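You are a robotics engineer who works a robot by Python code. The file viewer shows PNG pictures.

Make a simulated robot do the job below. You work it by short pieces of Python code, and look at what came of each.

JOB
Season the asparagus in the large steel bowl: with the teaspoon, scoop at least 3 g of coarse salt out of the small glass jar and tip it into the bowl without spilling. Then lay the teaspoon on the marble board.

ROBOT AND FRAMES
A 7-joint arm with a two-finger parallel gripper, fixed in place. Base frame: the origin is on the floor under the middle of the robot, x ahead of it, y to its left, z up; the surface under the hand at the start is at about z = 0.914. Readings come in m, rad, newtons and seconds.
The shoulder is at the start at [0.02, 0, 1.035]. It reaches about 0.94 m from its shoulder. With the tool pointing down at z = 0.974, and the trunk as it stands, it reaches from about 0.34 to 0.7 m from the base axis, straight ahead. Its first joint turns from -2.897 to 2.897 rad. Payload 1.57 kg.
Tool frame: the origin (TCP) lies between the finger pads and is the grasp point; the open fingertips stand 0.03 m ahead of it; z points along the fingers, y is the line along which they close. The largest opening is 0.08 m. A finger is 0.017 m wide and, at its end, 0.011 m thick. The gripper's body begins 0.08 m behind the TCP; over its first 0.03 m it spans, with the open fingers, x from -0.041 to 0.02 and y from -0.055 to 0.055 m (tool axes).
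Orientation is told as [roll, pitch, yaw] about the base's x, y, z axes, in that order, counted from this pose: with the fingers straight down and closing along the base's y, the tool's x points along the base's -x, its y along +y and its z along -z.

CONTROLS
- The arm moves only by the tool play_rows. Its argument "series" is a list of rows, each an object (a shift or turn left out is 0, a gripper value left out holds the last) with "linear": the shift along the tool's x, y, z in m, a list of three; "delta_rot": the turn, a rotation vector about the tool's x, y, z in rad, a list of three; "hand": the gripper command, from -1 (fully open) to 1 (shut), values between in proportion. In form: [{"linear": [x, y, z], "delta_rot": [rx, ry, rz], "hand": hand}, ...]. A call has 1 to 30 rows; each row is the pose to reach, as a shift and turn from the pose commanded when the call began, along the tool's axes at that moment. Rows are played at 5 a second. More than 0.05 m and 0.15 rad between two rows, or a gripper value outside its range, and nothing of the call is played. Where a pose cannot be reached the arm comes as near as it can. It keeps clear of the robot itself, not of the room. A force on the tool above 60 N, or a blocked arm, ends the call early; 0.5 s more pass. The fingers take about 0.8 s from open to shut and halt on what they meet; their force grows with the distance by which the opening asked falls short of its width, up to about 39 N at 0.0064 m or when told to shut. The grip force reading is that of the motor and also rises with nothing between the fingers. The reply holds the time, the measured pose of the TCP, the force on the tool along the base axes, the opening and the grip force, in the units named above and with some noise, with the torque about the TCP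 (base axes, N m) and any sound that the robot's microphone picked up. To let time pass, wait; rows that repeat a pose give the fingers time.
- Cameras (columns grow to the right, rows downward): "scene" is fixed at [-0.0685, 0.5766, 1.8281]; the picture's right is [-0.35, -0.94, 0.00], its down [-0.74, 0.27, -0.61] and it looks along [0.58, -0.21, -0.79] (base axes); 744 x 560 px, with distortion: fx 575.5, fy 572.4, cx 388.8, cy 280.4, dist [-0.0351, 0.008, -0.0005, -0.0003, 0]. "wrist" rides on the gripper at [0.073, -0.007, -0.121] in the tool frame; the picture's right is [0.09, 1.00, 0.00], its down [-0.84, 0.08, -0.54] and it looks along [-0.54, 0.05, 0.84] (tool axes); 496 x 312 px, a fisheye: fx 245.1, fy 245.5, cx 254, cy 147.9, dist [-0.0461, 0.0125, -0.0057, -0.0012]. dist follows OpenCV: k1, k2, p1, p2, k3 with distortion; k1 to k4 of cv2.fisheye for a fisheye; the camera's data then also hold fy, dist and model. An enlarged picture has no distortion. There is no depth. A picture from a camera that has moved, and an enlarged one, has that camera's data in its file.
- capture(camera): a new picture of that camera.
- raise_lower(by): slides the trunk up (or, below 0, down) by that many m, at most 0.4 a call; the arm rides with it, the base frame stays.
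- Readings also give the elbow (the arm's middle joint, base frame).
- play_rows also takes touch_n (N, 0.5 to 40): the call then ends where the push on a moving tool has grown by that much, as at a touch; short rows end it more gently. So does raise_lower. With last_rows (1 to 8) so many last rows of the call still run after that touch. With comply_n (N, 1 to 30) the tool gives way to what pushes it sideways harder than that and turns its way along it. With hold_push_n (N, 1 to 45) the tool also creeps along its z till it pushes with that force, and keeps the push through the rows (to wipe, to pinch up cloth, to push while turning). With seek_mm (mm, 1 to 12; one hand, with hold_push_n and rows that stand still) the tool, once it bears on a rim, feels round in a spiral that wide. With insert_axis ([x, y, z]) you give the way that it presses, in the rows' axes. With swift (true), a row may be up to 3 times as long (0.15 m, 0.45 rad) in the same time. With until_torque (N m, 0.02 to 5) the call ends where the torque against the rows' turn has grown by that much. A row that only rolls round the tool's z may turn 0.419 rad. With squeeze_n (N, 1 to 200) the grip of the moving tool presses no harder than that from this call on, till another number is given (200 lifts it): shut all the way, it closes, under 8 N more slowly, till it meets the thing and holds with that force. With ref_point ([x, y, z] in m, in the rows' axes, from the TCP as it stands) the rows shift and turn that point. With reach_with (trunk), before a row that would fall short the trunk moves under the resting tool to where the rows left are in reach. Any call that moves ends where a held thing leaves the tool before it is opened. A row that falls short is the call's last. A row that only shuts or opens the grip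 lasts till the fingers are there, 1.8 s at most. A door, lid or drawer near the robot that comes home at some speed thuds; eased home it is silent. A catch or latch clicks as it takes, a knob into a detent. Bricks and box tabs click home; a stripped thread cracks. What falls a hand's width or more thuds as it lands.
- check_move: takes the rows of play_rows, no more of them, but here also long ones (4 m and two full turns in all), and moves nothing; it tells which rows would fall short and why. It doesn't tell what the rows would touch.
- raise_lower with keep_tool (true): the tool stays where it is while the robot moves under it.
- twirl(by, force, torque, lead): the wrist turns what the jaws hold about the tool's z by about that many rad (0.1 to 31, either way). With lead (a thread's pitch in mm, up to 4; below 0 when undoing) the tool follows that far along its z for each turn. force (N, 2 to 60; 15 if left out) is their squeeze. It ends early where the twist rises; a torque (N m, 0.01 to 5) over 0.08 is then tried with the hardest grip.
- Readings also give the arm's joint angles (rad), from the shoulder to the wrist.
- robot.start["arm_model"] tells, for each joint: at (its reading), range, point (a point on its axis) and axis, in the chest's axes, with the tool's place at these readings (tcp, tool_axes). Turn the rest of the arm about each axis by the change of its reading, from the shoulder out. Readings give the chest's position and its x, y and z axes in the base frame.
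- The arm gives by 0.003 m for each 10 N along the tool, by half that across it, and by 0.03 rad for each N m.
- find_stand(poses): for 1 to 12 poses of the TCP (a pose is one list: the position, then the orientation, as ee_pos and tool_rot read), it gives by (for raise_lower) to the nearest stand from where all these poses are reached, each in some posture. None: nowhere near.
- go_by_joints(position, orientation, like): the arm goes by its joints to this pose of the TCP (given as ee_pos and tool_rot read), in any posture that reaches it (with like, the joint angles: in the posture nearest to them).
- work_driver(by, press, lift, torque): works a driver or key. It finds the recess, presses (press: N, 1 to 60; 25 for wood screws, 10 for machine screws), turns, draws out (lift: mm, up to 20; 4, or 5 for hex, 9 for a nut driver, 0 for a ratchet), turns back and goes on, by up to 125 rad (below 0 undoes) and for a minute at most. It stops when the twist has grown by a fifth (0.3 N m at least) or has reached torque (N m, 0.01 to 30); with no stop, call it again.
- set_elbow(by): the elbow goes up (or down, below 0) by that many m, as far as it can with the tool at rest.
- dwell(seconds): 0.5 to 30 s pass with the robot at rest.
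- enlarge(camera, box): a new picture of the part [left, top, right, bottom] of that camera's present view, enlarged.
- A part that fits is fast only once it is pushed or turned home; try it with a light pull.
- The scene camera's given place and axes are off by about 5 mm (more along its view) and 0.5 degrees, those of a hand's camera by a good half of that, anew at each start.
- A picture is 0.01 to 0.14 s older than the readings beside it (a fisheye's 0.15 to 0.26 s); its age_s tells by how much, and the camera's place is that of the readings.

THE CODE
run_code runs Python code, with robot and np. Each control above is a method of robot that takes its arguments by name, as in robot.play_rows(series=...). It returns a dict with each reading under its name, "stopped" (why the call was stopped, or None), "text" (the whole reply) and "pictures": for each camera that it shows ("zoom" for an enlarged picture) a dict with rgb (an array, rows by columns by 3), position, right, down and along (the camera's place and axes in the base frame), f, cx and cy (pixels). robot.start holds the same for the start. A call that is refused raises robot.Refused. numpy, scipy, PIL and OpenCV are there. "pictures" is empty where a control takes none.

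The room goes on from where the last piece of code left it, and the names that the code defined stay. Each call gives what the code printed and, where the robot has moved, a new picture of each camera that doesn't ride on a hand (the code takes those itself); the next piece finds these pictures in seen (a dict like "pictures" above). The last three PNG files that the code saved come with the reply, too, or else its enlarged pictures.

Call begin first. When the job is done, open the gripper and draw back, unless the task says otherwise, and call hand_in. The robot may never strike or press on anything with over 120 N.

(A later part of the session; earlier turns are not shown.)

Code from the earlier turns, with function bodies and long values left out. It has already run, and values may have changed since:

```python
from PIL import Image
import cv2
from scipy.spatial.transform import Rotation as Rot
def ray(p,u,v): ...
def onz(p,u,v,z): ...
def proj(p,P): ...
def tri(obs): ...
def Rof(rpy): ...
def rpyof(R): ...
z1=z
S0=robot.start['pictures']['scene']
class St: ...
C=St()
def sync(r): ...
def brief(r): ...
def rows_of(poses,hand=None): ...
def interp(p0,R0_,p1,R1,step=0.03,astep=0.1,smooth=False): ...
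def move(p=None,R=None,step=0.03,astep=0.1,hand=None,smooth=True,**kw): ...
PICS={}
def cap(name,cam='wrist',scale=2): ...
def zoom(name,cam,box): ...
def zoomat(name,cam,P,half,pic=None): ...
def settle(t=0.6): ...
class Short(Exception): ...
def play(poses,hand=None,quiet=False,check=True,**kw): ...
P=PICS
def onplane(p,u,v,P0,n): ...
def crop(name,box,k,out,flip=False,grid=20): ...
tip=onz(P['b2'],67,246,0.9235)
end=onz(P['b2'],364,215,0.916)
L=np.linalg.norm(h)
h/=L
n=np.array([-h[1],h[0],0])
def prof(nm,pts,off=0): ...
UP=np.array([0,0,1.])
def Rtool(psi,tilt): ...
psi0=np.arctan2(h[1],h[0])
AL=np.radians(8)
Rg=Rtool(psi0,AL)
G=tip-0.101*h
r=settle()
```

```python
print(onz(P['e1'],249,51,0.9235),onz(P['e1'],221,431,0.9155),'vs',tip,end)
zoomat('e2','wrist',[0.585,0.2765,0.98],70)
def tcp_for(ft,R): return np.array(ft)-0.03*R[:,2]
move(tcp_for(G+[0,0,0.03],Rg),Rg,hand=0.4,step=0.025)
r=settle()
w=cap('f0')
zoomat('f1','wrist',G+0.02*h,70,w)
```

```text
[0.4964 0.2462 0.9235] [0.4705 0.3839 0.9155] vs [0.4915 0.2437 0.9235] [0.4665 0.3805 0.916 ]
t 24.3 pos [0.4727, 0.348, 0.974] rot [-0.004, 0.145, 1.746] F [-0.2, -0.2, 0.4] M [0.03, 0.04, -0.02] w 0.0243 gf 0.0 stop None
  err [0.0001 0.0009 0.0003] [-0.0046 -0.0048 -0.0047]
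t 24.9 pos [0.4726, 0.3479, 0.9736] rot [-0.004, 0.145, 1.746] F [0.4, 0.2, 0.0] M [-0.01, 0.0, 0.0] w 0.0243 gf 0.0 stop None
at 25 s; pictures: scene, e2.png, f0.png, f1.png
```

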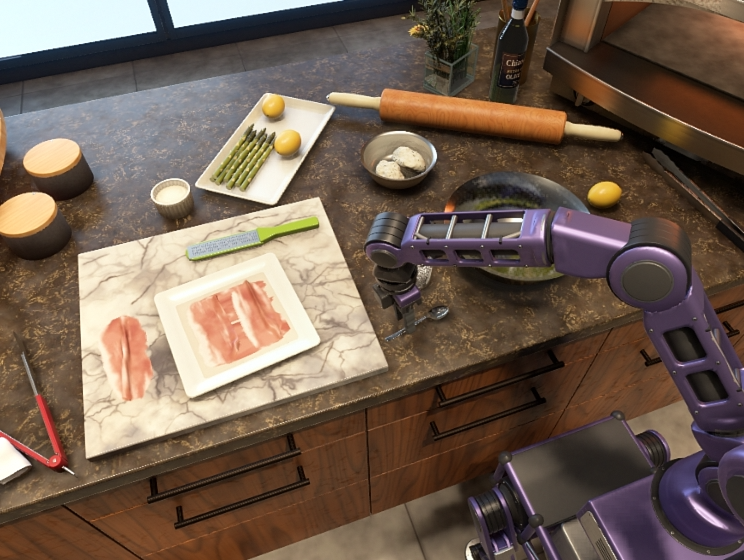

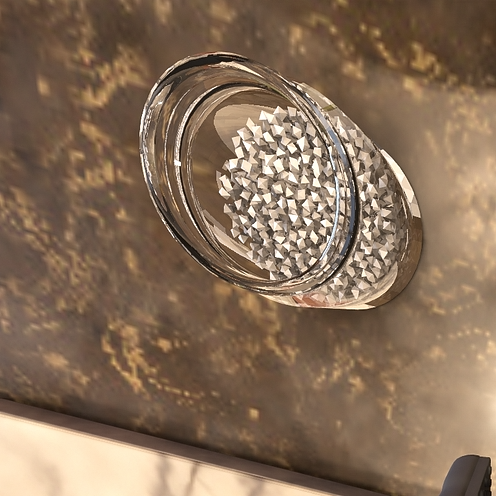

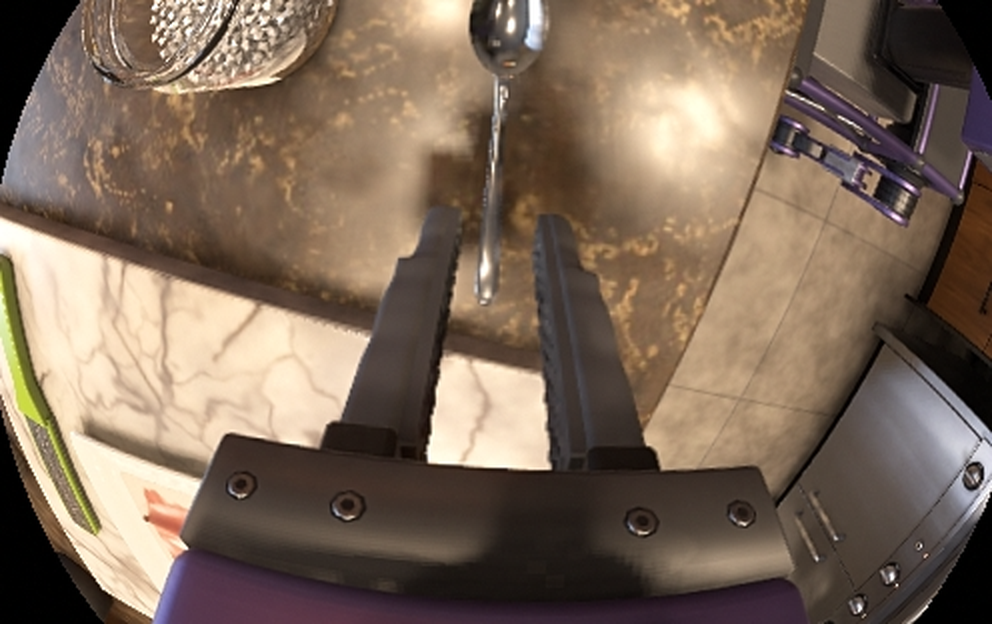

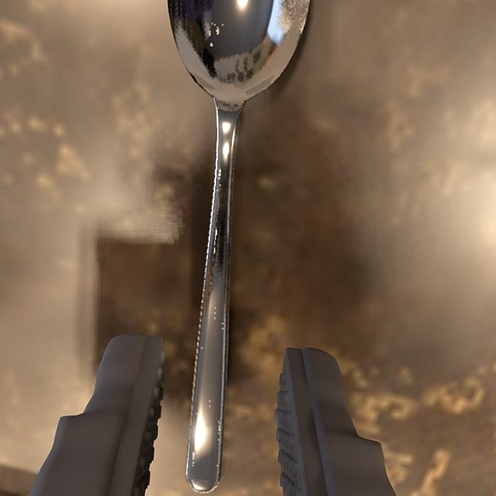

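```python
def ortho(p,x0=0.37,x1=0.70,y0=0.16,y1=0.42,res=0.0005,z=0.914):
    xs=np.arange(x0,x1,res);ys=np.arange(y0,y1,res)
    X,Y=np.meshgrid(xs,ys);Pw=np.stack([X.ravel(),Y.ravel(),np.full(X.size,z)],1)
    uv=proj(p,Pw).astype(np.float32).reshape(*X.shape,2)
    front=((Pw-p['position'])@p['along']).reshape(X.shape)>0.01
    uv[~front]=-100
    im=cv2.remap(p['rgb'],uv[...,0],uv[...,1],cv2.INTER_CUBIC)
    return im,uv
names=['a1','b0','b1','b2','c1','e0','e1','e2','f0','f1']
sift=cv2.SIFT_create(contrastThreshold=0.01)
F={}
for nm in names:
    im,uv=ortho(P[nm]);g=cv2.cvtColor(im,cv2.COLOR_RGB2GRAY).astype(np.float32)
    g=np.clip(128+ (cv2.GaussianBlur(g,(0,0),1.5)-cv2.GaussianBlur(g,(0,0),10))*4,0,255).astype(np.uint8)
    H,W=P[nm]['rgb'].shape[:2]
    m=((uv[...,0]>3)&(uv[...,0]<W-3)&(uv[...,1]>3)&(uv[...,1]<H-3))
    F[nm]=(g,uv,cv2.erode(m.astype(np.uint8),np.ones((45,45))))
M=[]
import itertools
for a,b in itertools.combinations(names,2):
    if a[0]==b[0]: continue
    ga,uva,ma=F[a];gb,uvb,mb=F[b];cnt=0
    for i in range(40,ga.shape[0]-40,25):
        for j in range(40,ga.shape[1]-40,25):
            if not(ma[i,j] and mb[i,j]):continue
            t=ga[i-20:i+21,j-20:j+21]
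            if t.std()<12: continue
            s=cv2.matchTemplate(gb[i-38:i+39,j-38:j+39],t,cv2.TM_CCOEFF_NORMED)
            _,mx,_,(x,y)=cv2.minMaxLoc(s)
            if mx<0.8 or min(x,y)<1 or max(x,y)>35: continue
            dx=0.5*(s[y,x-1]-s[y,x+1])/(s[y,x-1]-2*mx+s[y,x+1]);dy=0.5*(s[y-1,x]-s[y+1,x])/(s[y-1,x]-2*mx+s[y+1,x])
            q=cv2.getRectSubPix(uvb[...,0],(1,1),(float(j-18+x+dx),float(i-18+y+dy)))[0,0],cv2.getRectSubPix(uvb[...,1],(1,1),(float(j-18+x+dx),float(i-18+y+dy)))[0,0]
            M.append((a,uva[i,j],b,q));cnt+=1
    print(a,b,cnt,end='; ')
def camR(p): return np.stack([p['right'],p['down'],p['along']],1)
Ra=np.array([camR(P[m[0]]) for m in M]);Rb=np.array([camR(P[m[2]]) for m in M])
oa=np.array([P[m[0]]['position'] for m in M]);ob=np.array([P[m[2]]['position'] for m in M])
da=np.array([camR(P[m[0]]).T@ray(P[m[0]],*m[1])[1] for m in M]);db=np.array([camR(P[m[2]]).T@ray(P[m[2]],*m[3])[1] for m in M])
from scipy.optimize import least_squares
def res(x):
    dR=Rot.from_rotvec(x[3:6]).as_matrix();out=[]
    for R_,o,d in((Ra,oa,da),(Rb,ob,db)):
        o=o+R_@x[:3];d=np.einsum('nij,nj->ni',R_@dR,d)
        out.append((o+d*((0.914+x[6]-o[:,2])/d[:,2])[:,None])[:,:2])
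    return np.r_[(out[0]-out[1]).ravel()*1000,x[:3]/0.003*1,x[3:6]/0.005*1,x[6]/0.001]
s=least_squares(res,np.zeros(7),loss='soft_l1',f_scale=0.5)
print();print(len(M),s.x,np.median(np.abs(res(np.zeros(7)))),np.median(np.abs(res(s.x))))
CAL=s.x
```

```text
a1 b0 167; a1 b1 68; a1 b2 93; a1 c1 12; a1 e0 106; a1 e1 43; a1 e2 80; a1 f0 80; a1 f1 1; b0 c1 17; b0 e0 71; b0 e1 34; b0 e2 55; b0 f0 62; b0 f1 0; b1 c1 17; b1 e0 47; b1 e1 12; b1 e2 59; b1 f0 39; b1 f1 0; b2 c1 7; b2 e0 71; b2 e1 57; b2 e2 38; b2 f0 46; b2 f1 4; c1 e0 11; c1 e1 0; c1 e2 13; c1 f0 11; c1 f1 0; e0 f0 132; e0 f1 9; e1 f0 51; e1 f1 11; e2 f0 76; e2 f1 0; 
1600 [ 0.0023 -0.0044  0.0133  0.0018  0.0143 -0.0205 -0.0069] 2.995045571407784 0.4740811155447
at 25 s; pictures: none, as the robot has not moved
```

```python
grp={'a':0,'b':1,'c':2,'e':3,'f':4}
ia=np.array([grp[m[0][0]] for m in M]);ib=np.array([grp[m[2][0]] for m in M])
def res2(x,raw=False):
    out=[];pp=x[7:].reshape(5,6)
    for R_,o,d,ii in((Ra,oa,da,ia),(Rb,ob,db,ib)):
        dR=Rot.from_rotvec(x[3:6]+pp[ii,3:]).as_matrix()
        o=o+R_@x[:3]+pp[ii,:3];d=np.einsum('nij,nj->ni',R_@dR,d)
        out.append((o+d*((0.914+x[6]-o[:,2])/d[:,2])[:,None])[:,:2])
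    e=(out[0]-out[1]).ravel()*1000
    if raw: return e
    e=np.sign(e)*np.sqrt(np.log1p((e/0.4)**2))*0.4
    return np.r_[e,x[:3]/0.002,x[3:6]/0.005,x[6]/0.0005,(pp[:,:3]/0.0004).ravel(),(pp[:,3:]/0.0012).ravel()]
s=least_squares(res2,np.r_[CAL*0.5,np.zeros(30)],x_scale=0.001)
print(s.x[:7],np.median(np.abs(res2(s.x,True))));print(s.x[7:].reshape(5,6))
CAL=s.x[:6]
def fix(p):
    if np.linalg.norm(np.array(p['position'])-S0['position'])<1e-3: return p
    q=dict(p);R_=camR(p);q['position']=p['position']+R_@CAL[:3];R2=R_@Rot.from_rotvec(CAL[3:6]).as_matrix()
    q['right'],q['down'],q['along']=R2.T;return q
print('tip',onz(fix(P['e1']),249,51,0.9235),onz(fix(P['b2']),67,246,0.9235))
print('end',onz(fix(P['e1']),221,431,0.9155),onz(fix(P['b2']),364,215,0.9155),onz(fix(P['f1']),202,492,0.9155))
r=C.last;Rm=Rof(r['tool_rot']);pm=np.array(r['ee_pos'])
pts=[pm+Rm@np.array([0.0085,sg*r['width']/2,0.03]) for sg in(-1,1)]
print(proj(P['f1'],pts),proj(fix(P['f1']),pts),'seen (163,337),(286,348)')
```

```text
[ 0.0026  0.0009  0.0022 -0.0011  0.0042  0.0021  0.0001] 0.2928010018315441
[[ 0.0001  0.0004  0.0001 -0.0007  0.0012  0.0001]
 [-0.0001 -0.0003  0.0002  0.0003 -0.0003 -0.0002]
 [ 0.     -0.     -0.     -0.     -0.0001  0.0002]
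 [ 0.0007  0.0001 -0.0006  0.0004 -0.0011  0.0011]
 [-0.0007 -0.0001  0.0003 -0.0001  0.0005 -0.0011]]
tip [0.4921 0.2474 0.9235] [0.4932 0.2479 0.9235]
end [0.4663 0.3843 0.9155] [0.4684 0.3844 0.9155] [0.4682 0.3843 0.9155]
[[182.9798 342.8039]
 [298.2887 352.9053]] [[166.0048 335.7183]
 [283.0708 345.8484]] seen (163,337),(286,348)
at 25 s; pictures: none, as the robot has not moved
```

```python
def fitrim(obs,x0):
    def rr(x):
        out=[]
        th=np.linspace(0,2*np.pi,720)
        c=np.stack([x[0]+x[3]*np.cos(th),x[1]+x[3]*np.sin(th),np.full(th.size,x[2])],1)
        for p,pts in obs:
            uv=proj(p,c)
            for q in pts:
                d=np.linalg.norm(uv-np.array(q),axis=1);i=d.argmin();t=uv[(i+1)%719]-uv[i-1];t/=np.linalg.norm(t)
                e=np.array(q)-uv[i];out.append(e[0]*t[1]-e[1]*t[0])
        return np.array(out)
    s=least_squares(rr,x0,x_scale=0.001,diff_step=1e-4);return s.x,s.fun
print(fitrim([(fix(P['b1']),[(132,305),(341,305),(236,210),(238,400)]),(fix(P['c1']),[(97,272),(361,272),(229,140),(229,407)]),(fix(P['e2']),[(139,135),(216,52),(357,205),(280,295),(165,75),(190,250)])],[0.585,0.278,0.994,0.029]))
print('rim c',tri([(fix(P['b1']),236.5,305),(fix(P['c1']),229,273),(fix(P['c2']),236,348),(fix(P['d2']),226,379),(fix(P['e2']),248,173)]))
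print('tip',tri([(fix(P['b2']),67,246),(fix(P['c2']),116,38),(fix(P['e1']),249,51)]))
print('end',tri([(fix(P['b2']),364,215),(fix(P['d1']),447,246),(fix(P['f1']),202,492)]))
print('neck',onz(fix(P['f1']),229,105,0.9255))
tip=np.array([0.4929,0.2477,0.9235]);end=np.array([0.4682,0.3843,0.9155])
h=(tip-end);h[2]=0;L=np.linalg.norm(h);h/=L;psi0=np.arctan2(h[1],h[0]);print(L,np.degrees(psi0))
Rg=Rtool(psi0,AL);G=tip-0.101*h;G[2]=0.914
move(tcp_for(G+[0,0,0.010],Rg),Rg,step=0.01)
r=move(tcp_for(G+[0,0,-0.003],Rg),Rg,step=0.001,smooth=False,touch_n=2.5)
r=settle(1.0);print(r['text'])
print('fingertip',np.array(r['ee_pos'])+0.03*Rof(r['tool_rot'])[:,2])
w=cap('g0')
zoomat('g1','wrist',G+0.01*h,50,w)
```

```text
(array([0.59  , 0.2797, 0.9887, 0.0314]), array([ 5.1671, -0.1392, -5.7574, -5.5502,  3.2732,  4.4872,  0.8686,  1.1667, -4.7698,  0.3235, -4.4312,  0.352 , -1.4332,  2.9291]))
rim c (array([0.586 , 0.2794, 0.9946]), [0.0019781383331839153, 0.0004444991093595906, 0.0014344165454564205, 0.0002708784890601692, 0.002281688432168968])
tip (array([0.4925, 0.2483, 0.9256]), [0.0003895207279913661, 0.0006757993866725999, 0.0006847987741646736])
end (array([0.4683, 0.3838, 0.9162]), [0.00035516363723210847, 0.0005204937720519088, 0.0001669935386565277])
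neck [0.4856 0.2923 0.9255]
0.138815164877617 -79.7505295895518
t 26.1 pos [0.4745, 0.3515, 0.9566] rot [-0.004, 0.145, 1.746] F [0.5, 1.0, -0.4] M [0.0, -0.01, -0.01] w 0.0243 gf 0.2 stop None
  err [0.0003 0.0003 0.0029] [-0.0046 -0.0048 -0.0031]
time: 29.1
ee_pos: [0.4739, 0.3515, 0.9447]
tool_rot: [-0.005, 0.142, 1.747]
wrist_force: [0.2, -0.3, 0.5]
moment: [0.04, 0.02, -0.01]
width: 0.0243
grasp_force: 0.0
joint angles: [-0.443, 0.735, 0.436, 1.326, -0.433, 1.243, -0.796]
elbow: [0.2511, 0.1272, 1.2795]
joints allow a turn about the tool's z of: [4.538, -2.443]
trunk travel left (down, up): [-0.05, 0.065]
chest position: [-0.0008, 0.0001, 1.0359]
chest axes: [[1.0, 0.0, 0.0], [0.0, 1.0, 0.0], [0.0, 0.0, 1.0]]
stopped in row 13: the force on the tool changed by as much as was asked; the commanded pose now lies on the row's line, as far along as the tool got
t 30.1 pos [0.4739, 0.3515, 0.9447] rot [-0.005, 0.146, 1.748] F [-1.5, -0.2, 0.5] M [0.02, 0.02, 0.02] w 0.0243 gf 0.1 stop None
time: 30.1
ee_pos: [0.4739, 0.3515, 0.9447]
tool_rot: [-0.005, 0.146, 1.748]
wrist_force: [-1.5, -0.2, 0.5]
mean force: [0.15, 0.04, -0.09]
moment: [0.02, 0.02, 0.02]
width: 0.0243
grasp_force: 0.1
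joint angles: [-0.443, 0.735, 0.436, 1.326, -0.433, 1.243, -0.796]
elbow: [0.2511, 0.1272, 1.2795]
trunk travel left (down, up): [-0.05, 0.065]
chest position: [-0.0008, 0.0001, 1.0359]
chest axes: [[1.0, 0.0, 0.0], [0.0, 1.0, 0.0], [0.0, 0.0, 1.0]]
fingertip [0.4748 0.3472 0.915 ]
at 30 s; pictures: scene, g0.png, g1.png
```

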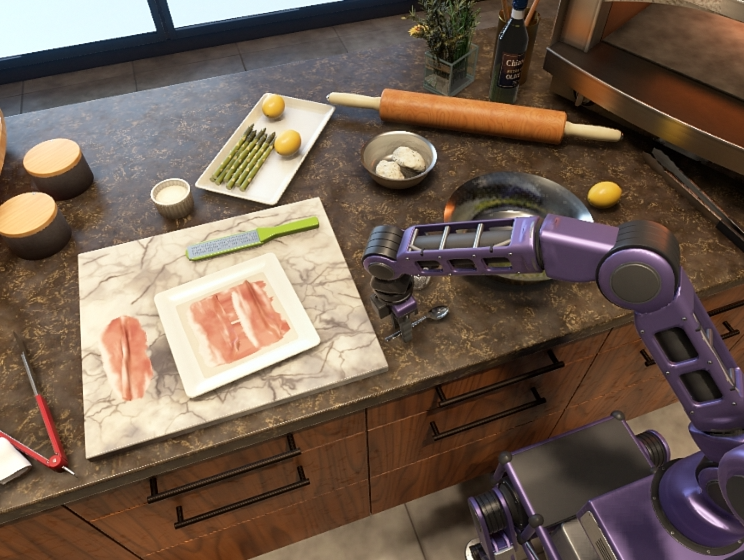

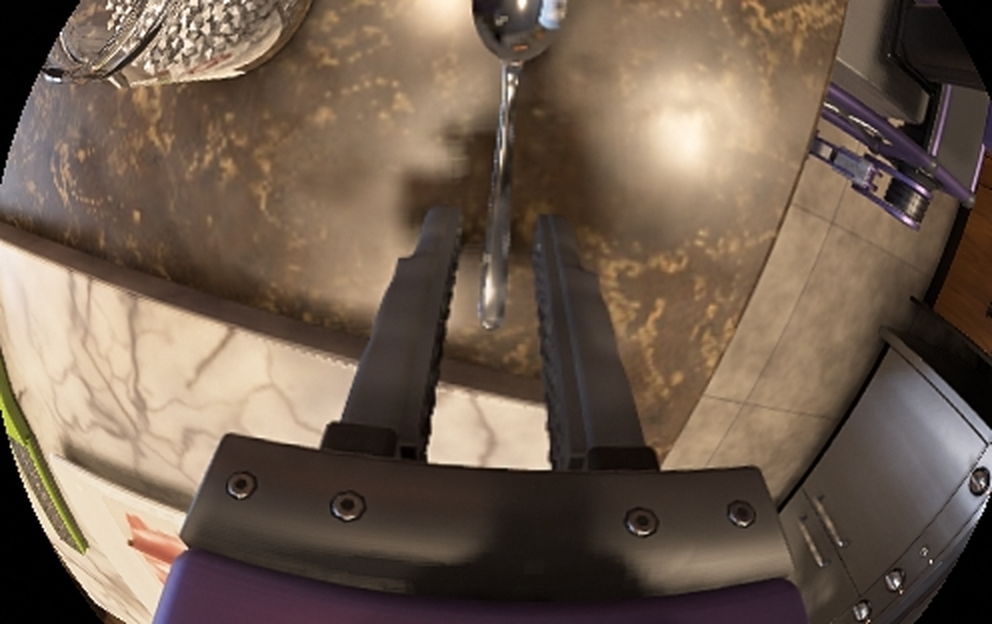

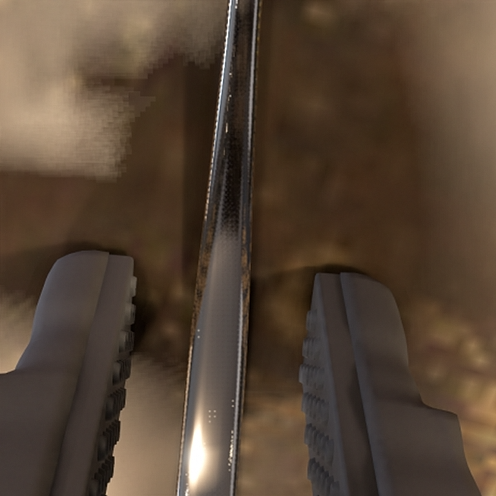

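```python
r=robot.play_rows(series=[{'hand':x} for x in (0.5,0.6,0.68,0.74,0.8,0.86,0.93,1,1,1,1)]);brief(r)
r=settle(1.0);print(r['mean force'])
w=cap('h0')
zoomat('h1','wrist',G+0.01*h,50,w)
zoom('h2','scene',[360,270,484,363]);
```

```text
t 33.0 pos [0.4739, 0.3515, 0.9447] rot [-0.005, 0.146, 1.748] F [-1.1, -0.5, -0.4] M [-0.01, -0.02, -0.01] w 0.0069 gf 28.9 stop None
t 34.0 pos [0.4739, 0.3515, 0.9447] rot [-0.005, 0.146, 1.748] F [-0.1, -0.4, -0.3] M [0.0, 0.02, 0.0] w 0.0069 gf 29.2 stop None
[0.0, -0.03, 0.14]
at 34 s; pictures: scene, h0.png, h1.png, h2.png
```

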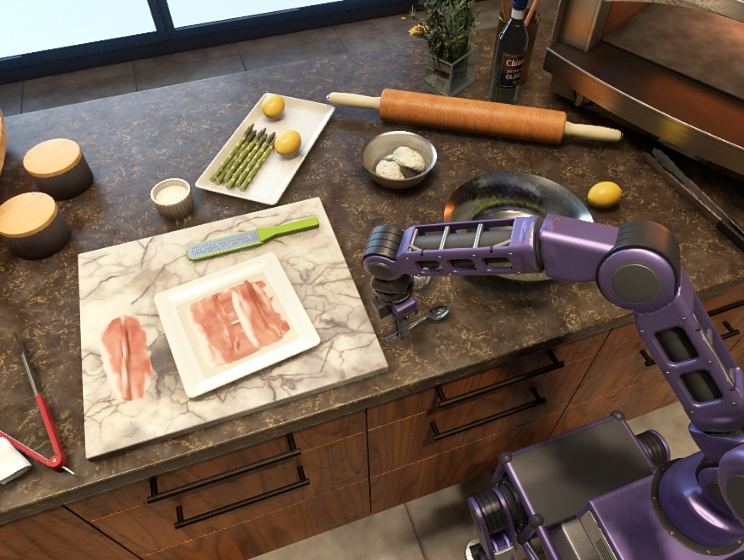

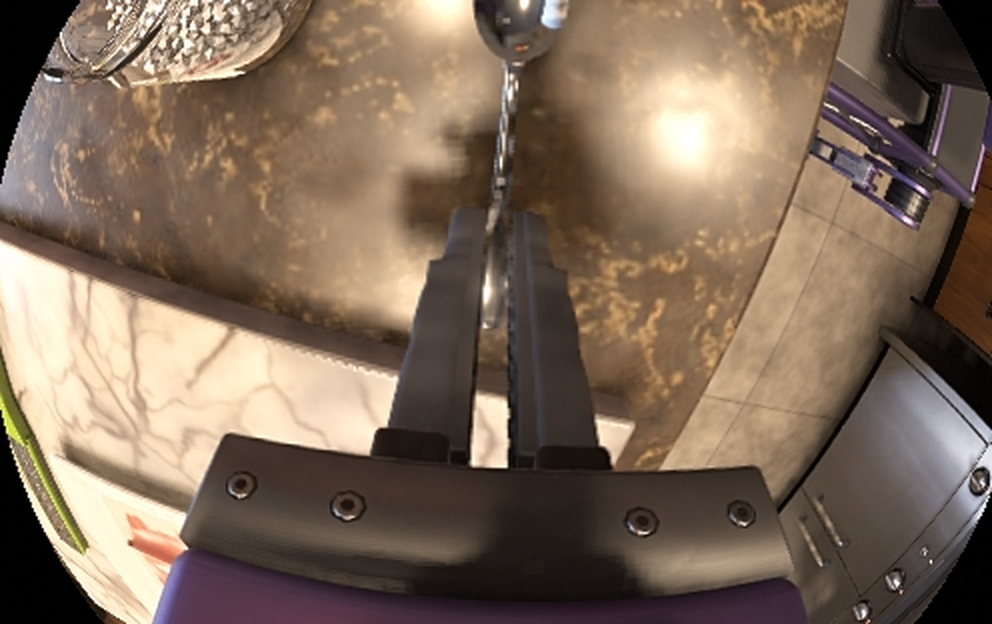

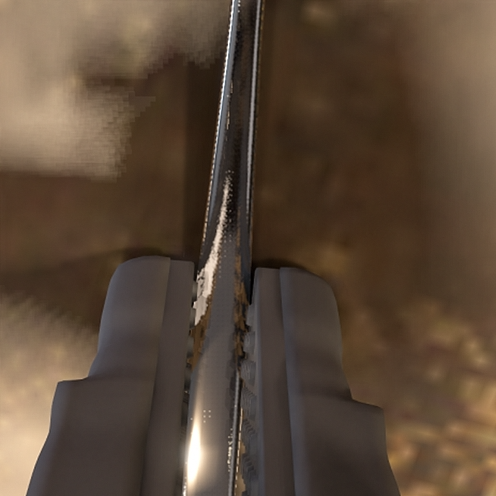

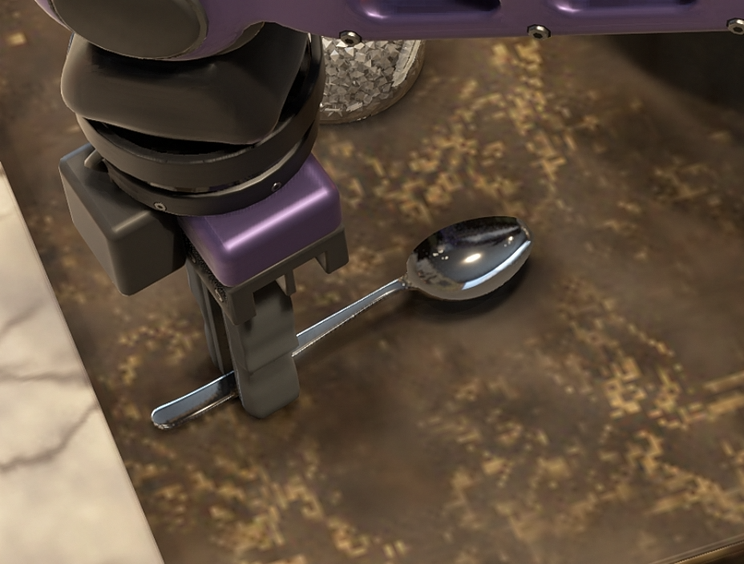

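```python
r=C.last;Rm=Rof(r['tool_rot']);pm=np.array(r['ee_pos'])
zoom('sp0','wrist',[196,0,316,76])
Rs=np.stack([h,np.cross(UP,h),UP],1)   # spoon frame: x forward, y left, z up
T_R=Rm.T@Rs; T_p=Rm.T@(np.array([0.4927,0.248,0.9245])-pm)
print(T_R,T_p)
move(C.p+[0,0,0.02],step=0.005)
r=settle(1.0);print(r['mean force'])
zoom('sp1','wrist',[196,0,316,76])
zoom('h3','scene',[360,270,484,363]);
```

```text
[[ 0.9894 -0.0017  0.1455]
 [-0.001  -1.     -0.0049]
 [ 0.1455  0.0048 -0.9893]] [ 0.1011 -0.0001  0.0353]
t 35.7 pos [0.4733, 0.3518, 0.9656] rot [-0.007, 0.143, 1.748] F [-0.7, 0.1, -0.4] M [-0.03, -0.01, -0.03] w 0.0069 gf 29.0 stop None
  err [-0.0006  0.0003  0.0009] [-0.0006 -0.0021  0.0013]
t 36.7 pos [0.4732, 0.3518, 0.9655] rot [-0.005, 0.145, 1.747] F [-1.0, 0.6, 0.9] M [0.03, 0.02, -0.02] w 0.0069 gf 28.8 stop None
[0.08, -0.04, -0.24]
at 37 s; pictures: scene, sp0.png, sp1.png, h3.png
```

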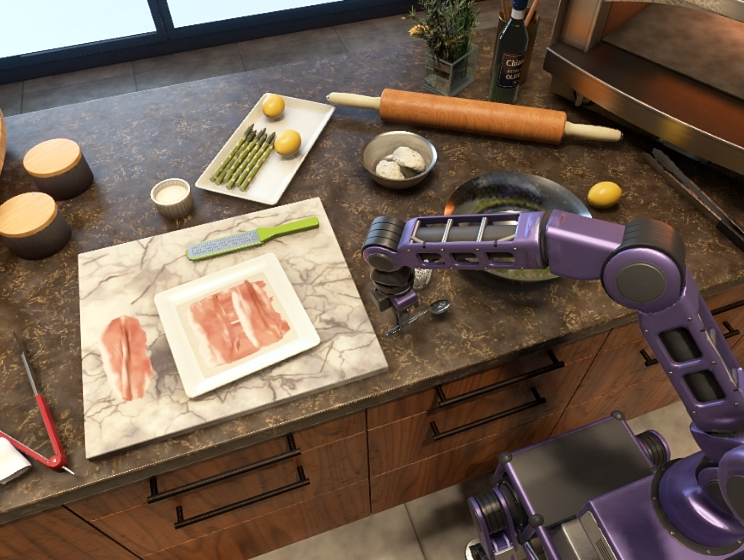

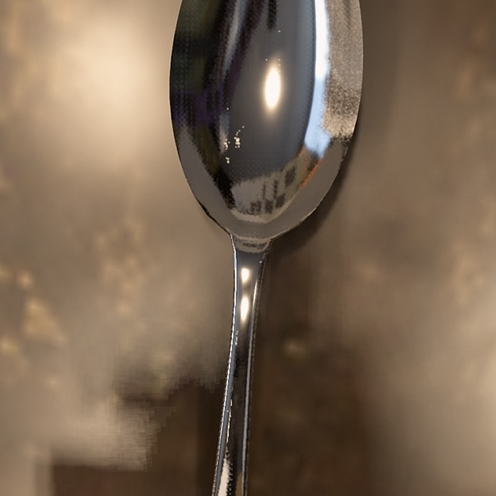

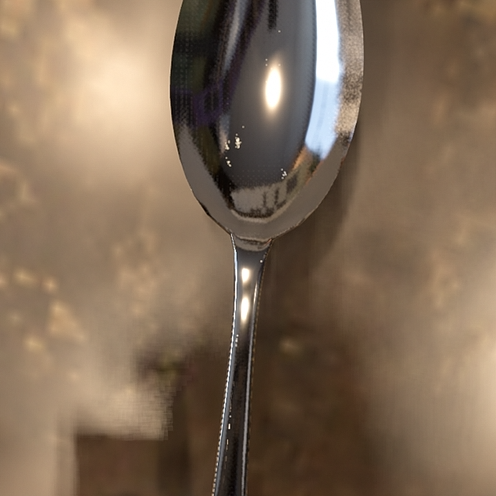

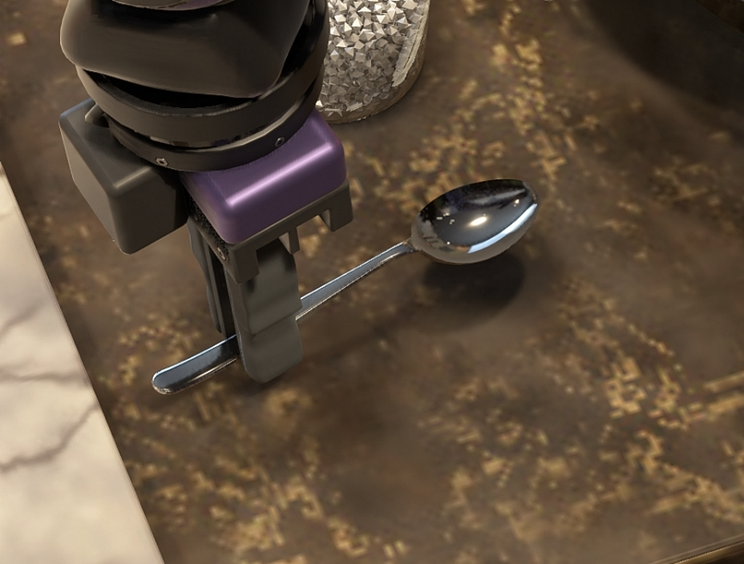

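```python
JC=np.array([0.5865,0.2795]);JZ=0.994
def circ(r,z,c=None,n=90):
    c=JC if c is None else c;th=np.linspace(0,2*np.pi,n)
    return np.stack([c[0]+r*np.cos(th),c[1]+r*np.sin(th),np.full(n,z)],1)
def overlay(p,sets,k=2):
    im=cv2.resize(p['rgb'],None,fx=k,fy=k,interpolation=cv2.INTER_CUBIC).copy()
    q=fix(p)
    for pts,col in sets:
        for u,v in proj(q,pts):
            if abs(u)<5000 and abs(v)<5000: cv2.circle(im,(int(round((u+.5)*k)),int(round((v+.5)*k))),1,col,-1)
    return im
def jarsets(): return [(circ(0.0285,JZ),(255,0,0)),(circ(0.0245,JZ),(0,255,0)),(circ(0.0333,0.915),(0,128,255)),(circ(0.029,0.954),(255,255,0))]
Image.fromarray(np.hstack([overlay(P['c1'],jarsets())[150:850,150:800],overlay(P['e2'],jarsets())[50:750,230:880]])).save('k1.png')
Image.fromarray(np.hstack([overlay(P['b1'],jarsets())[150:850,200:750],overlay(P['c2'],jarsets())[100:800,220:780]])).save('k2.png')
zoom('sp2','wrist',[210,0,310,12]);print({k:v for k,v in P['sp2'].items() if k!='rgb'})
```

```text
{'position': array([0.4898, 0.2986, 1.0946]), 'right': array([-0.9639, -0.2661,  0.0067]), 'down': array([-0.2392,  0.8771,  0.4166]), 'along': array([-0.1167,  0.4   , -0.909 ]), 'f': 1020.9, 'cx': 217.0, 'cy': 936.2, 'age_s': 0.208}
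at 37 s; pictures: k1.png, k2.png, sp2.png
```

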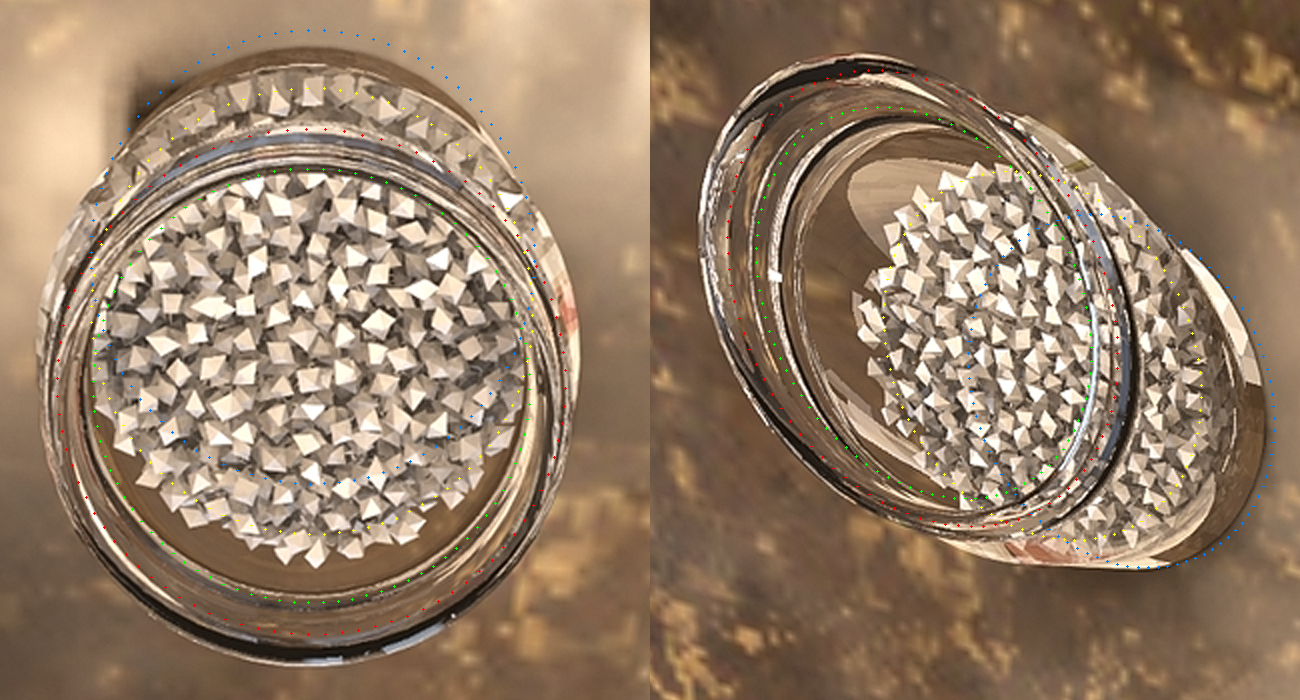

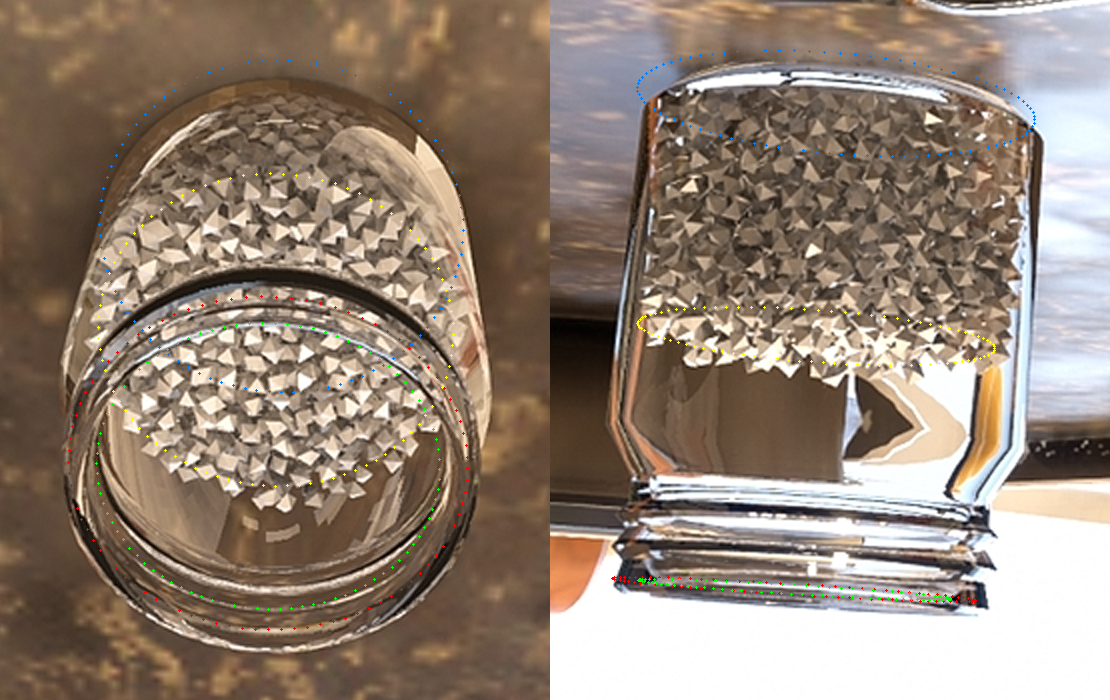

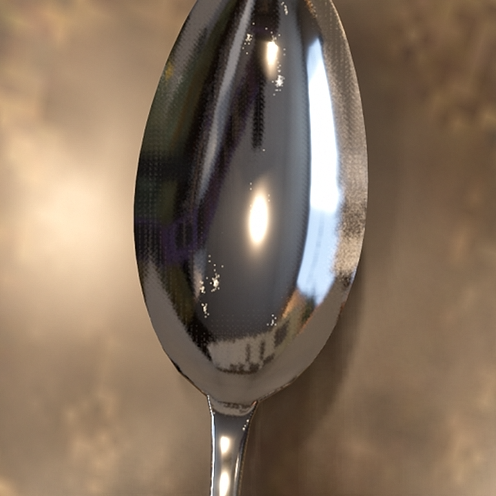

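```python
JC=np.array([0.588,0.2805]);JZ=0.998
def jarsets(): return [(circ(0.0295,JZ),(255,0,0)),(circ(0.026,JZ),(0,255,0)),(circ(0.026,0.982),(255,0,255)),(circ(0.0333,0.917),(0,128,255)),(circ(0.029,0.957),(255,255,0))]
Image.fromarray(np.hstack([overlay(P['c1'],jarsets())[150:850,150:800],overlay(P['e2'],jarsets())[50:750,230:880]])).save('k1.png')
Image.fromarray(np.hstack([overlay(P['b1'],jarsets())[150:850,200:750],overlay(P['d2'],jarsets())[100:800,160:820]])).save('k2.png')
Image.fromarray(overlay(z1,jarsets())[120:660,450:950]).save('k3.png')
```

```text
at 37 s; pictures: k1.png, k2.png, k3.png
```

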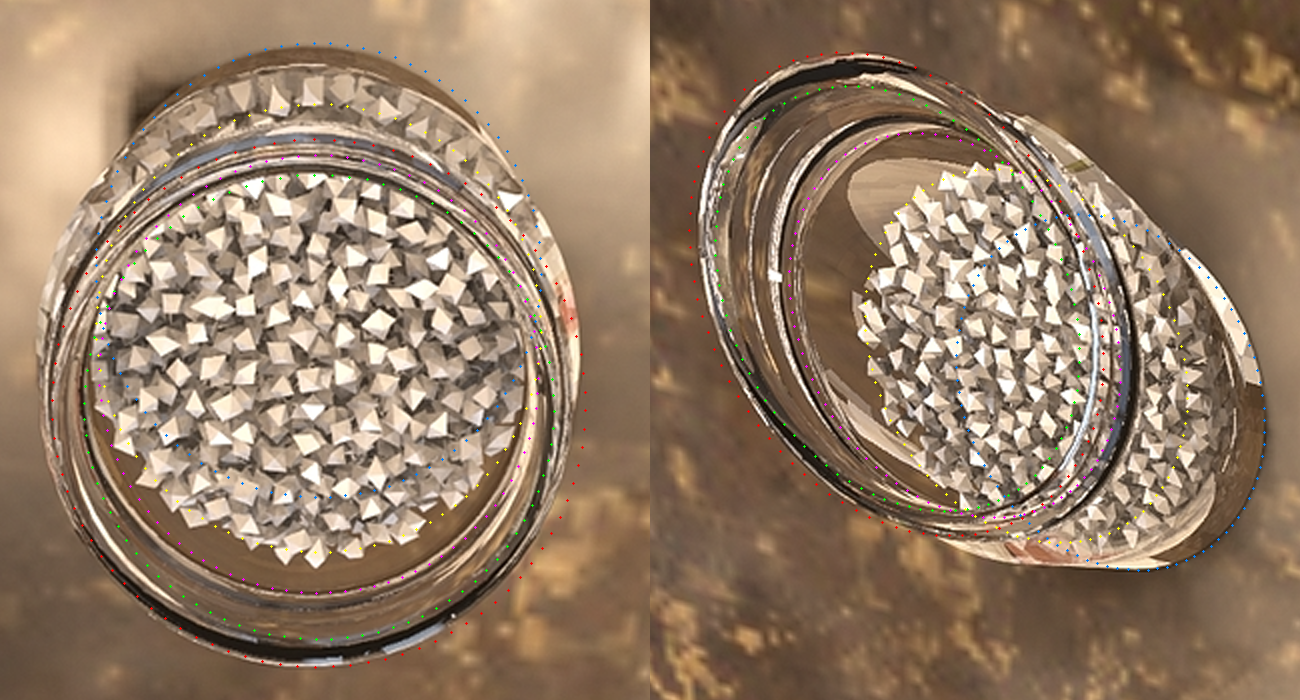

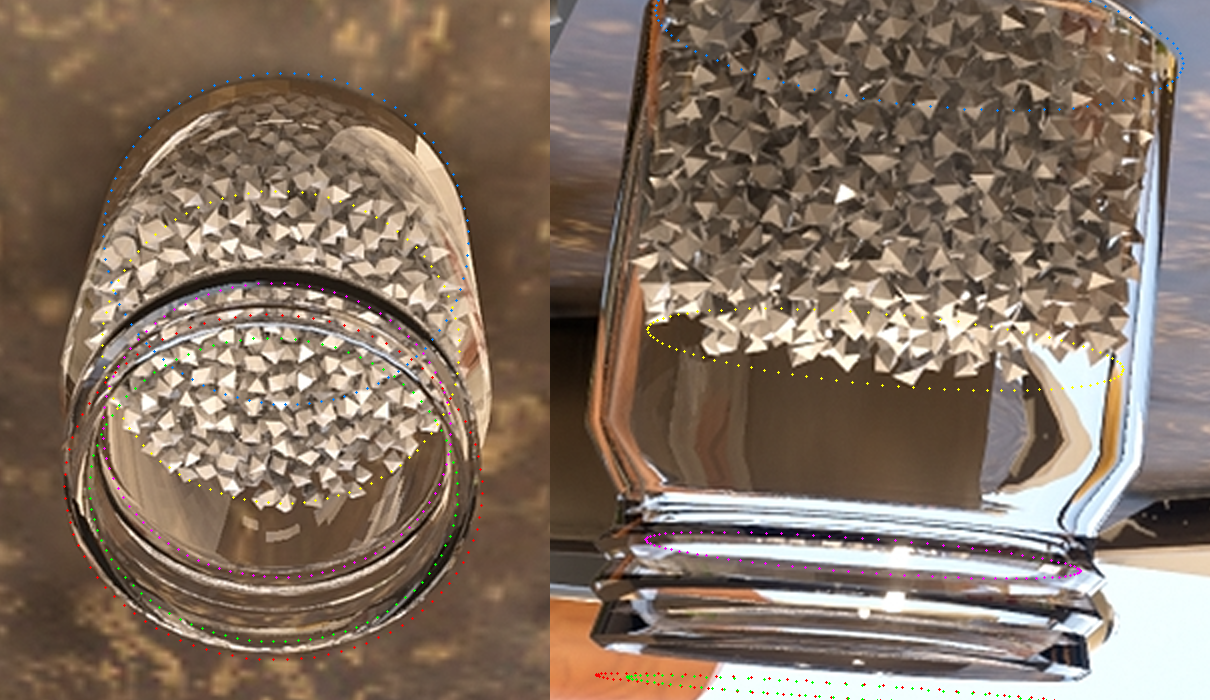

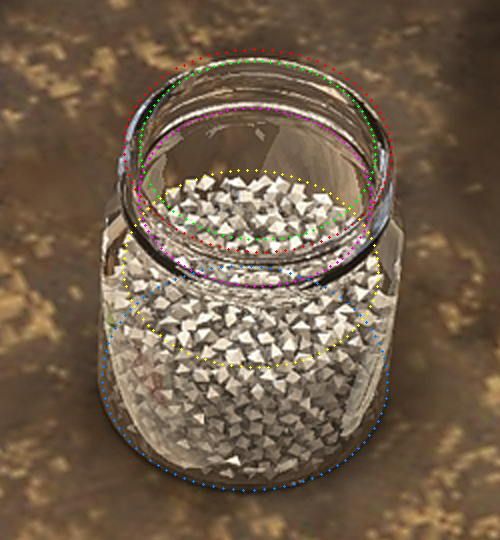

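```python
JC=np.array([0.588,0.280]);JZ=0.996
# spoon point cloud in the spoon frame (origin: tip)
pts=[]
for rho,zz in[(1,0),(0.9,-0.003),(0.75,-0.006),(0.5,-0.0085),(0.0,-0.0103)]:
    for a in np.linspace(0,2*np.pi,36,endpoint=False):
        pts.append([-0.0225+0.0225*rho*np.cos(a),0.0143*rho*np.sin(a),zz])
hs=[0.045,0.052,0.06,0.07,0.08,0.095,0.11,0.125,0.139];hz=[0.0015,0.003,0.0022,0.0003,-0.002,-0.005,-0.0075,-0.0085,-0.0085]
for s_ in np.arange(0.045,0.139,0.001):
    w_=np.interp(s_,[0.05,0.07,0.09,0.13],[0.0025,0.0031,0.004,0.0048]);z_=np.interp(s_,hs,hz)
    pts+= [[-s_,sg*w_,z_-dz] for sg in(-1,1) for dz in(0,0.0028)]
SP=np.array(pts)
fing=np.array([[x,y,z] for x in(-0.0085,0.0085) for y in(-0.0145,-0.004,0.004,0.0145) for z in np.arange(-0.05,0.0301,0.002)])
FS=(fing-T_p)@T_R
prof_=np.array([[0,0.914],[0.0333,0.914],[0.0333,0.970],[0.030,0.980],[0.030,JZ],[0.0258,JZ],[0.0258,0.980],[0.030,0.969],[0.030,0.920],[0,0.920]])
from matplotlib.path import Path as _P
```

```text
Traceback (most recent call last):
  File "code20", line 16, in <module>
    from matplotlib.path import Path as _P
ModuleNotFoundError: No module named 'matplotlib'
at 37 s; pictures: none, as the robot has not moved
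```

```python
def sdist(Q):
    q=np.stack([np.linalg.norm(Q[:,:2]-JC,axis=1),Q[:,2]],1)
    d=np.full(len(q),9.);ins=np.zeros(len(q),bool)
    for a,b in zip(prof_,np.roll(prof_,-1,0)):
        t=np.clip((q-a)@(b-a)/((b-a)@(b-a)),0,1);d=np.minimum(d,np.linalg.norm(q-a-t[:,None]*(b-a),axis=1))
        if a[1]!=b[1]:
            ins^=((a[1]>q[:,1])!=(b[1]>q[:,1]))&(q[:,0]<(b[0]-a[0])*(q[:,1]-a[1])/(b[1]-a[1])+a[0])
    return np.where(ins,-d,d)
def Rsp(psi,th,ph=0): return Rot.from_euler('ZYX',[psi,th,ph],degrees=True).as_matrix()
def toolpose(tp,Rs_):
    R=Rs_@T_R.T;return np.array(tp)-R@T_p,R
def jtip(u,z,psi,v=0):
    a=np.radians(psi);return np.array([JC[0]+u*np.cos(a)-v*np.sin(a),JC[1]+u*np.sin(a)+v*np.cos(a),z])
def clear(u,z,th,psi=-65):
    R=Rsp(psi,th);t=jtip(u,z,psi)
    d=sdist(SP@R.T+t);return d[SP[:,0]>-0.022].min(),d[SP[:,0]<=-0.022].min(),sdist(FS@R.T+t).min()
for z_ in np.arange(0.928,1.012,0.004):
    best=None
    for th in np.arange(0,80,0.5):
        for u in np.arange(0.028,0.015,-0.0005):
            c=clear(u,z_,th)
            if c[0]>0.002: break
        if min(c)>0.002: best=(th,u,np.round(c,4));break
    print('%.3f'%z_,best)
for psi in(-80,-65,-50,-35):
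    ps=[toolpose(jtip(u,z_,psi),Rsp(psi,th)) for u,z_,th in[(0,1.04,0),(0,1.02,35),(0,1.01,70),(0,0.935,70),(0.027,0.935,50),(0.027,0.96,35),(0.023,0.985,15),(0.023,1.01,0)]]
    print(psi,robot.check_move(series=rows_of(ps))['text'])
```

```text
0.928 (np.float64(57.5), np.float64(0.028), array([0.002 , 0.0025, 0.0055]))
0.932 (np.float64(55.5), np.float64(0.028), array([0.002 , 0.0024, 0.0076]))
0.936 (np.float64(53.5), np.float64(0.028), array([0.002 , 0.0025, 0.0101]))
0.940 (np.float64(51.0), np.float64(0.028), array([0.002 , 0.0022, 0.0126]))
0.944 (np.float64(48.5), np.float64(0.028), array([0.002 , 0.0021, 0.0152]))
0.948 (np.float64(46.0), np.float64(0.028), array([0.002 , 0.0023, 0.0177]))
0.952 (np.float64(43.0), np.float64(0.028), array([0.002 , 0.002 , 0.0201]))
0.956 (np.float64(40.5), np.float64(0.028), array([0.002 , 0.0025, 0.0225]))
0.960 (np.float64(37.0), np.float64(0.028), array([0.002 , 0.002 , 0.0247]))
0.964 (np.float64(34.0), np.float64(0.028), array([0.002 , 0.0024, 0.0267]))
0.968 (np.float64(30.5), np.float64(0.028), array([0.002 , 0.0024, 0.0285]))
0.972 (np.float64(27.5), np.float64(0.0265), array([0.0022, 0.0025, 0.0315]))
0.976 (np.float64(24.0), np.float64(0.024999999999999998), array([0.0022, 0.0023, 0.0344]))
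0.980 (np.float64(20.5), np.float64(0.023499999999999997), array([0.0023, 0.0023, 0.0371]))
0.984 (np.float64(16.5), np.float64(0.023499999999999997), array([0.0023, 0.0023, 0.0381]))
0.988 (np.float64(12.0), np.float64(0.023499999999999997), array([0.0023, 0.0021, 0.0389]))
0.992 (np.float64(7.5), np.float64(0.023499999999999997), array([0.0023, 0.002 , 0.0393]))
0.996 (np.float64(3.0), np.float64(0.023499999999999997), array([0.0023, 0.0021, 0.0393]))
1.000 (np.float64(0.0), np.float64(0.026), array([0.0023, 0.0038, 0.0365]))
1.004 (np.float64(0.0), np.float64(0.028), array([0.004 , 0.0076, 0.0345]))
1.008 (np.float64(0.0), np.float64(0.028), array([0.0069, 0.0116, 0.0347]))
-80 would fall short: row 1, 2 (row 1: the arm is stretched; short by 0.017 m and 0.0 rad; another posture of the arm reaches the last pose; with reach_with the robot looks for a place from which the rows are in reach)
-65 every row is in reach
-50 would fall short: row 3 (row 3: joint 6 at its end (1 is at the shoulder); short by 0.018 m and 0.175 rad; another posture of the arm reaches the last pose; with reach_with the robot looks for a place from which the rows are in reach)
-35 would fall short: row 3, 4, 5 (row 3: joint 6 at its end (1 is at the shoulder); short by 0.048 m and 0.489 rad; another posture of the arm reaches the last pose; with reach_with the robot looks for a place from which the rows are in reach)
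at 37 s; pictures: scene
```

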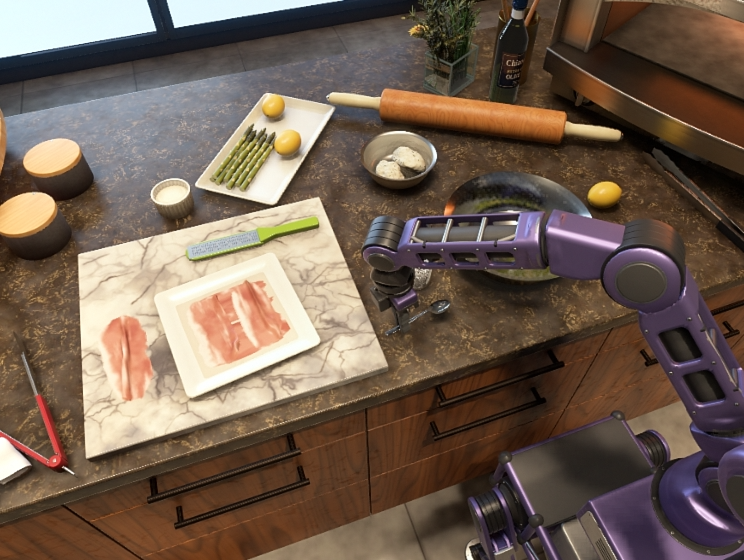

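```python
r=robot.raise_lower(by=0.05);brief(r);sync(r);C.last=r
PSI=-65
move(C.p+[0,0,0.05])
move(*toolpose(jtip(0.022,1.02,PSI),Rsp(PSI,0)),step=0.025)
r=settle();print(r['joint angles'],r['elbow'],r['trunk travel left (down, up)'])
def spoon_now(r=None):
    r=r or C.last;Rm=Rof(r['tool_rot']);t=np.array(r['ee_pos'])+Rm@T_p;return t,Rm@T_R
def report():
    t,R=spoon_now();a=np.radians(PSI);d=t[:2]-JC
    e=Rot.from_matrix(R).as_euler('ZYX',degrees=True)
    print('tip',t,'u %.4f v %.4f'%(d@[np.cos(a),np.sin(a)],d@[-np.sin(a),np.cos(a)]),'ypr',np.round(e,1),'clear %.4f'%sdist(SP@R.T+t).min(),'meanF',C.last.get('mean force'))
report()
def spsets():
    t,R=spoon_now();return [(SP[:36]@R.T+t,(0,255,255))]
w=zoom('i1','wrist',[180,0,340,20])
Image.fromarray(overlay(w,jarsets()+spsets())).save('k1.png')
w=zoom('i2','scene',[352,210,476,303])
```

```text
t 37.9 pos [0.4751, 0.3512, 1.0157] rot [-0.005, 0.145, 1.747] F [0.0, 0.2, -0.4] M [0.01, 0.01, -0.01] w 0.0069 gf 29.0 stop None
t 38.8 pos [0.4747, 0.3514, 1.0645] rot [-0.007, 0.143, 1.747] F [-0.3, 0.2, 0.1] M [-0.01, -0.02, 0.01] w 0.0069 gf 29.1 stop None
  err [-0.0004  0.0002 -0.0012] [ 0.0023 -0.0016  0.0003]
t 40.2 pos [0.5521, 0.356, 1.0405] rot [-0.004, 0.146, 2.002] F [0.1, 0.2, 0.8] M [-0.02, 0.01, -0.03] w 0.0069 gf 29.0 stop None
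  err [-0.0007  0.0006  0.0003] [-0.0004  0.0009 -0.0036]
t 40.8 pos [0.552, 0.3557, 1.0402] rot [-0.003, 0.145, 2.0] F [-0.1, 0.2, -0.3] M [0.02, 0.01, 0.0] w 0.0069 gf 29.1 stop None
[-0.44, 0.888, 0.459, 0.908, -0.494, 1.459, -1.182] [0.284, 0.1386, 1.2861] [-0.1, 0.015]
tip [0.5959 0.2601 1.0199] u 0.0213 v -0.0012 ypr [-65.3   0.1  -0.1] clear 0.0195 meanF [0.14, -0.14, -0.46]
at 41 s; pictures: scene, i1.png, k1.png, i2.png
```

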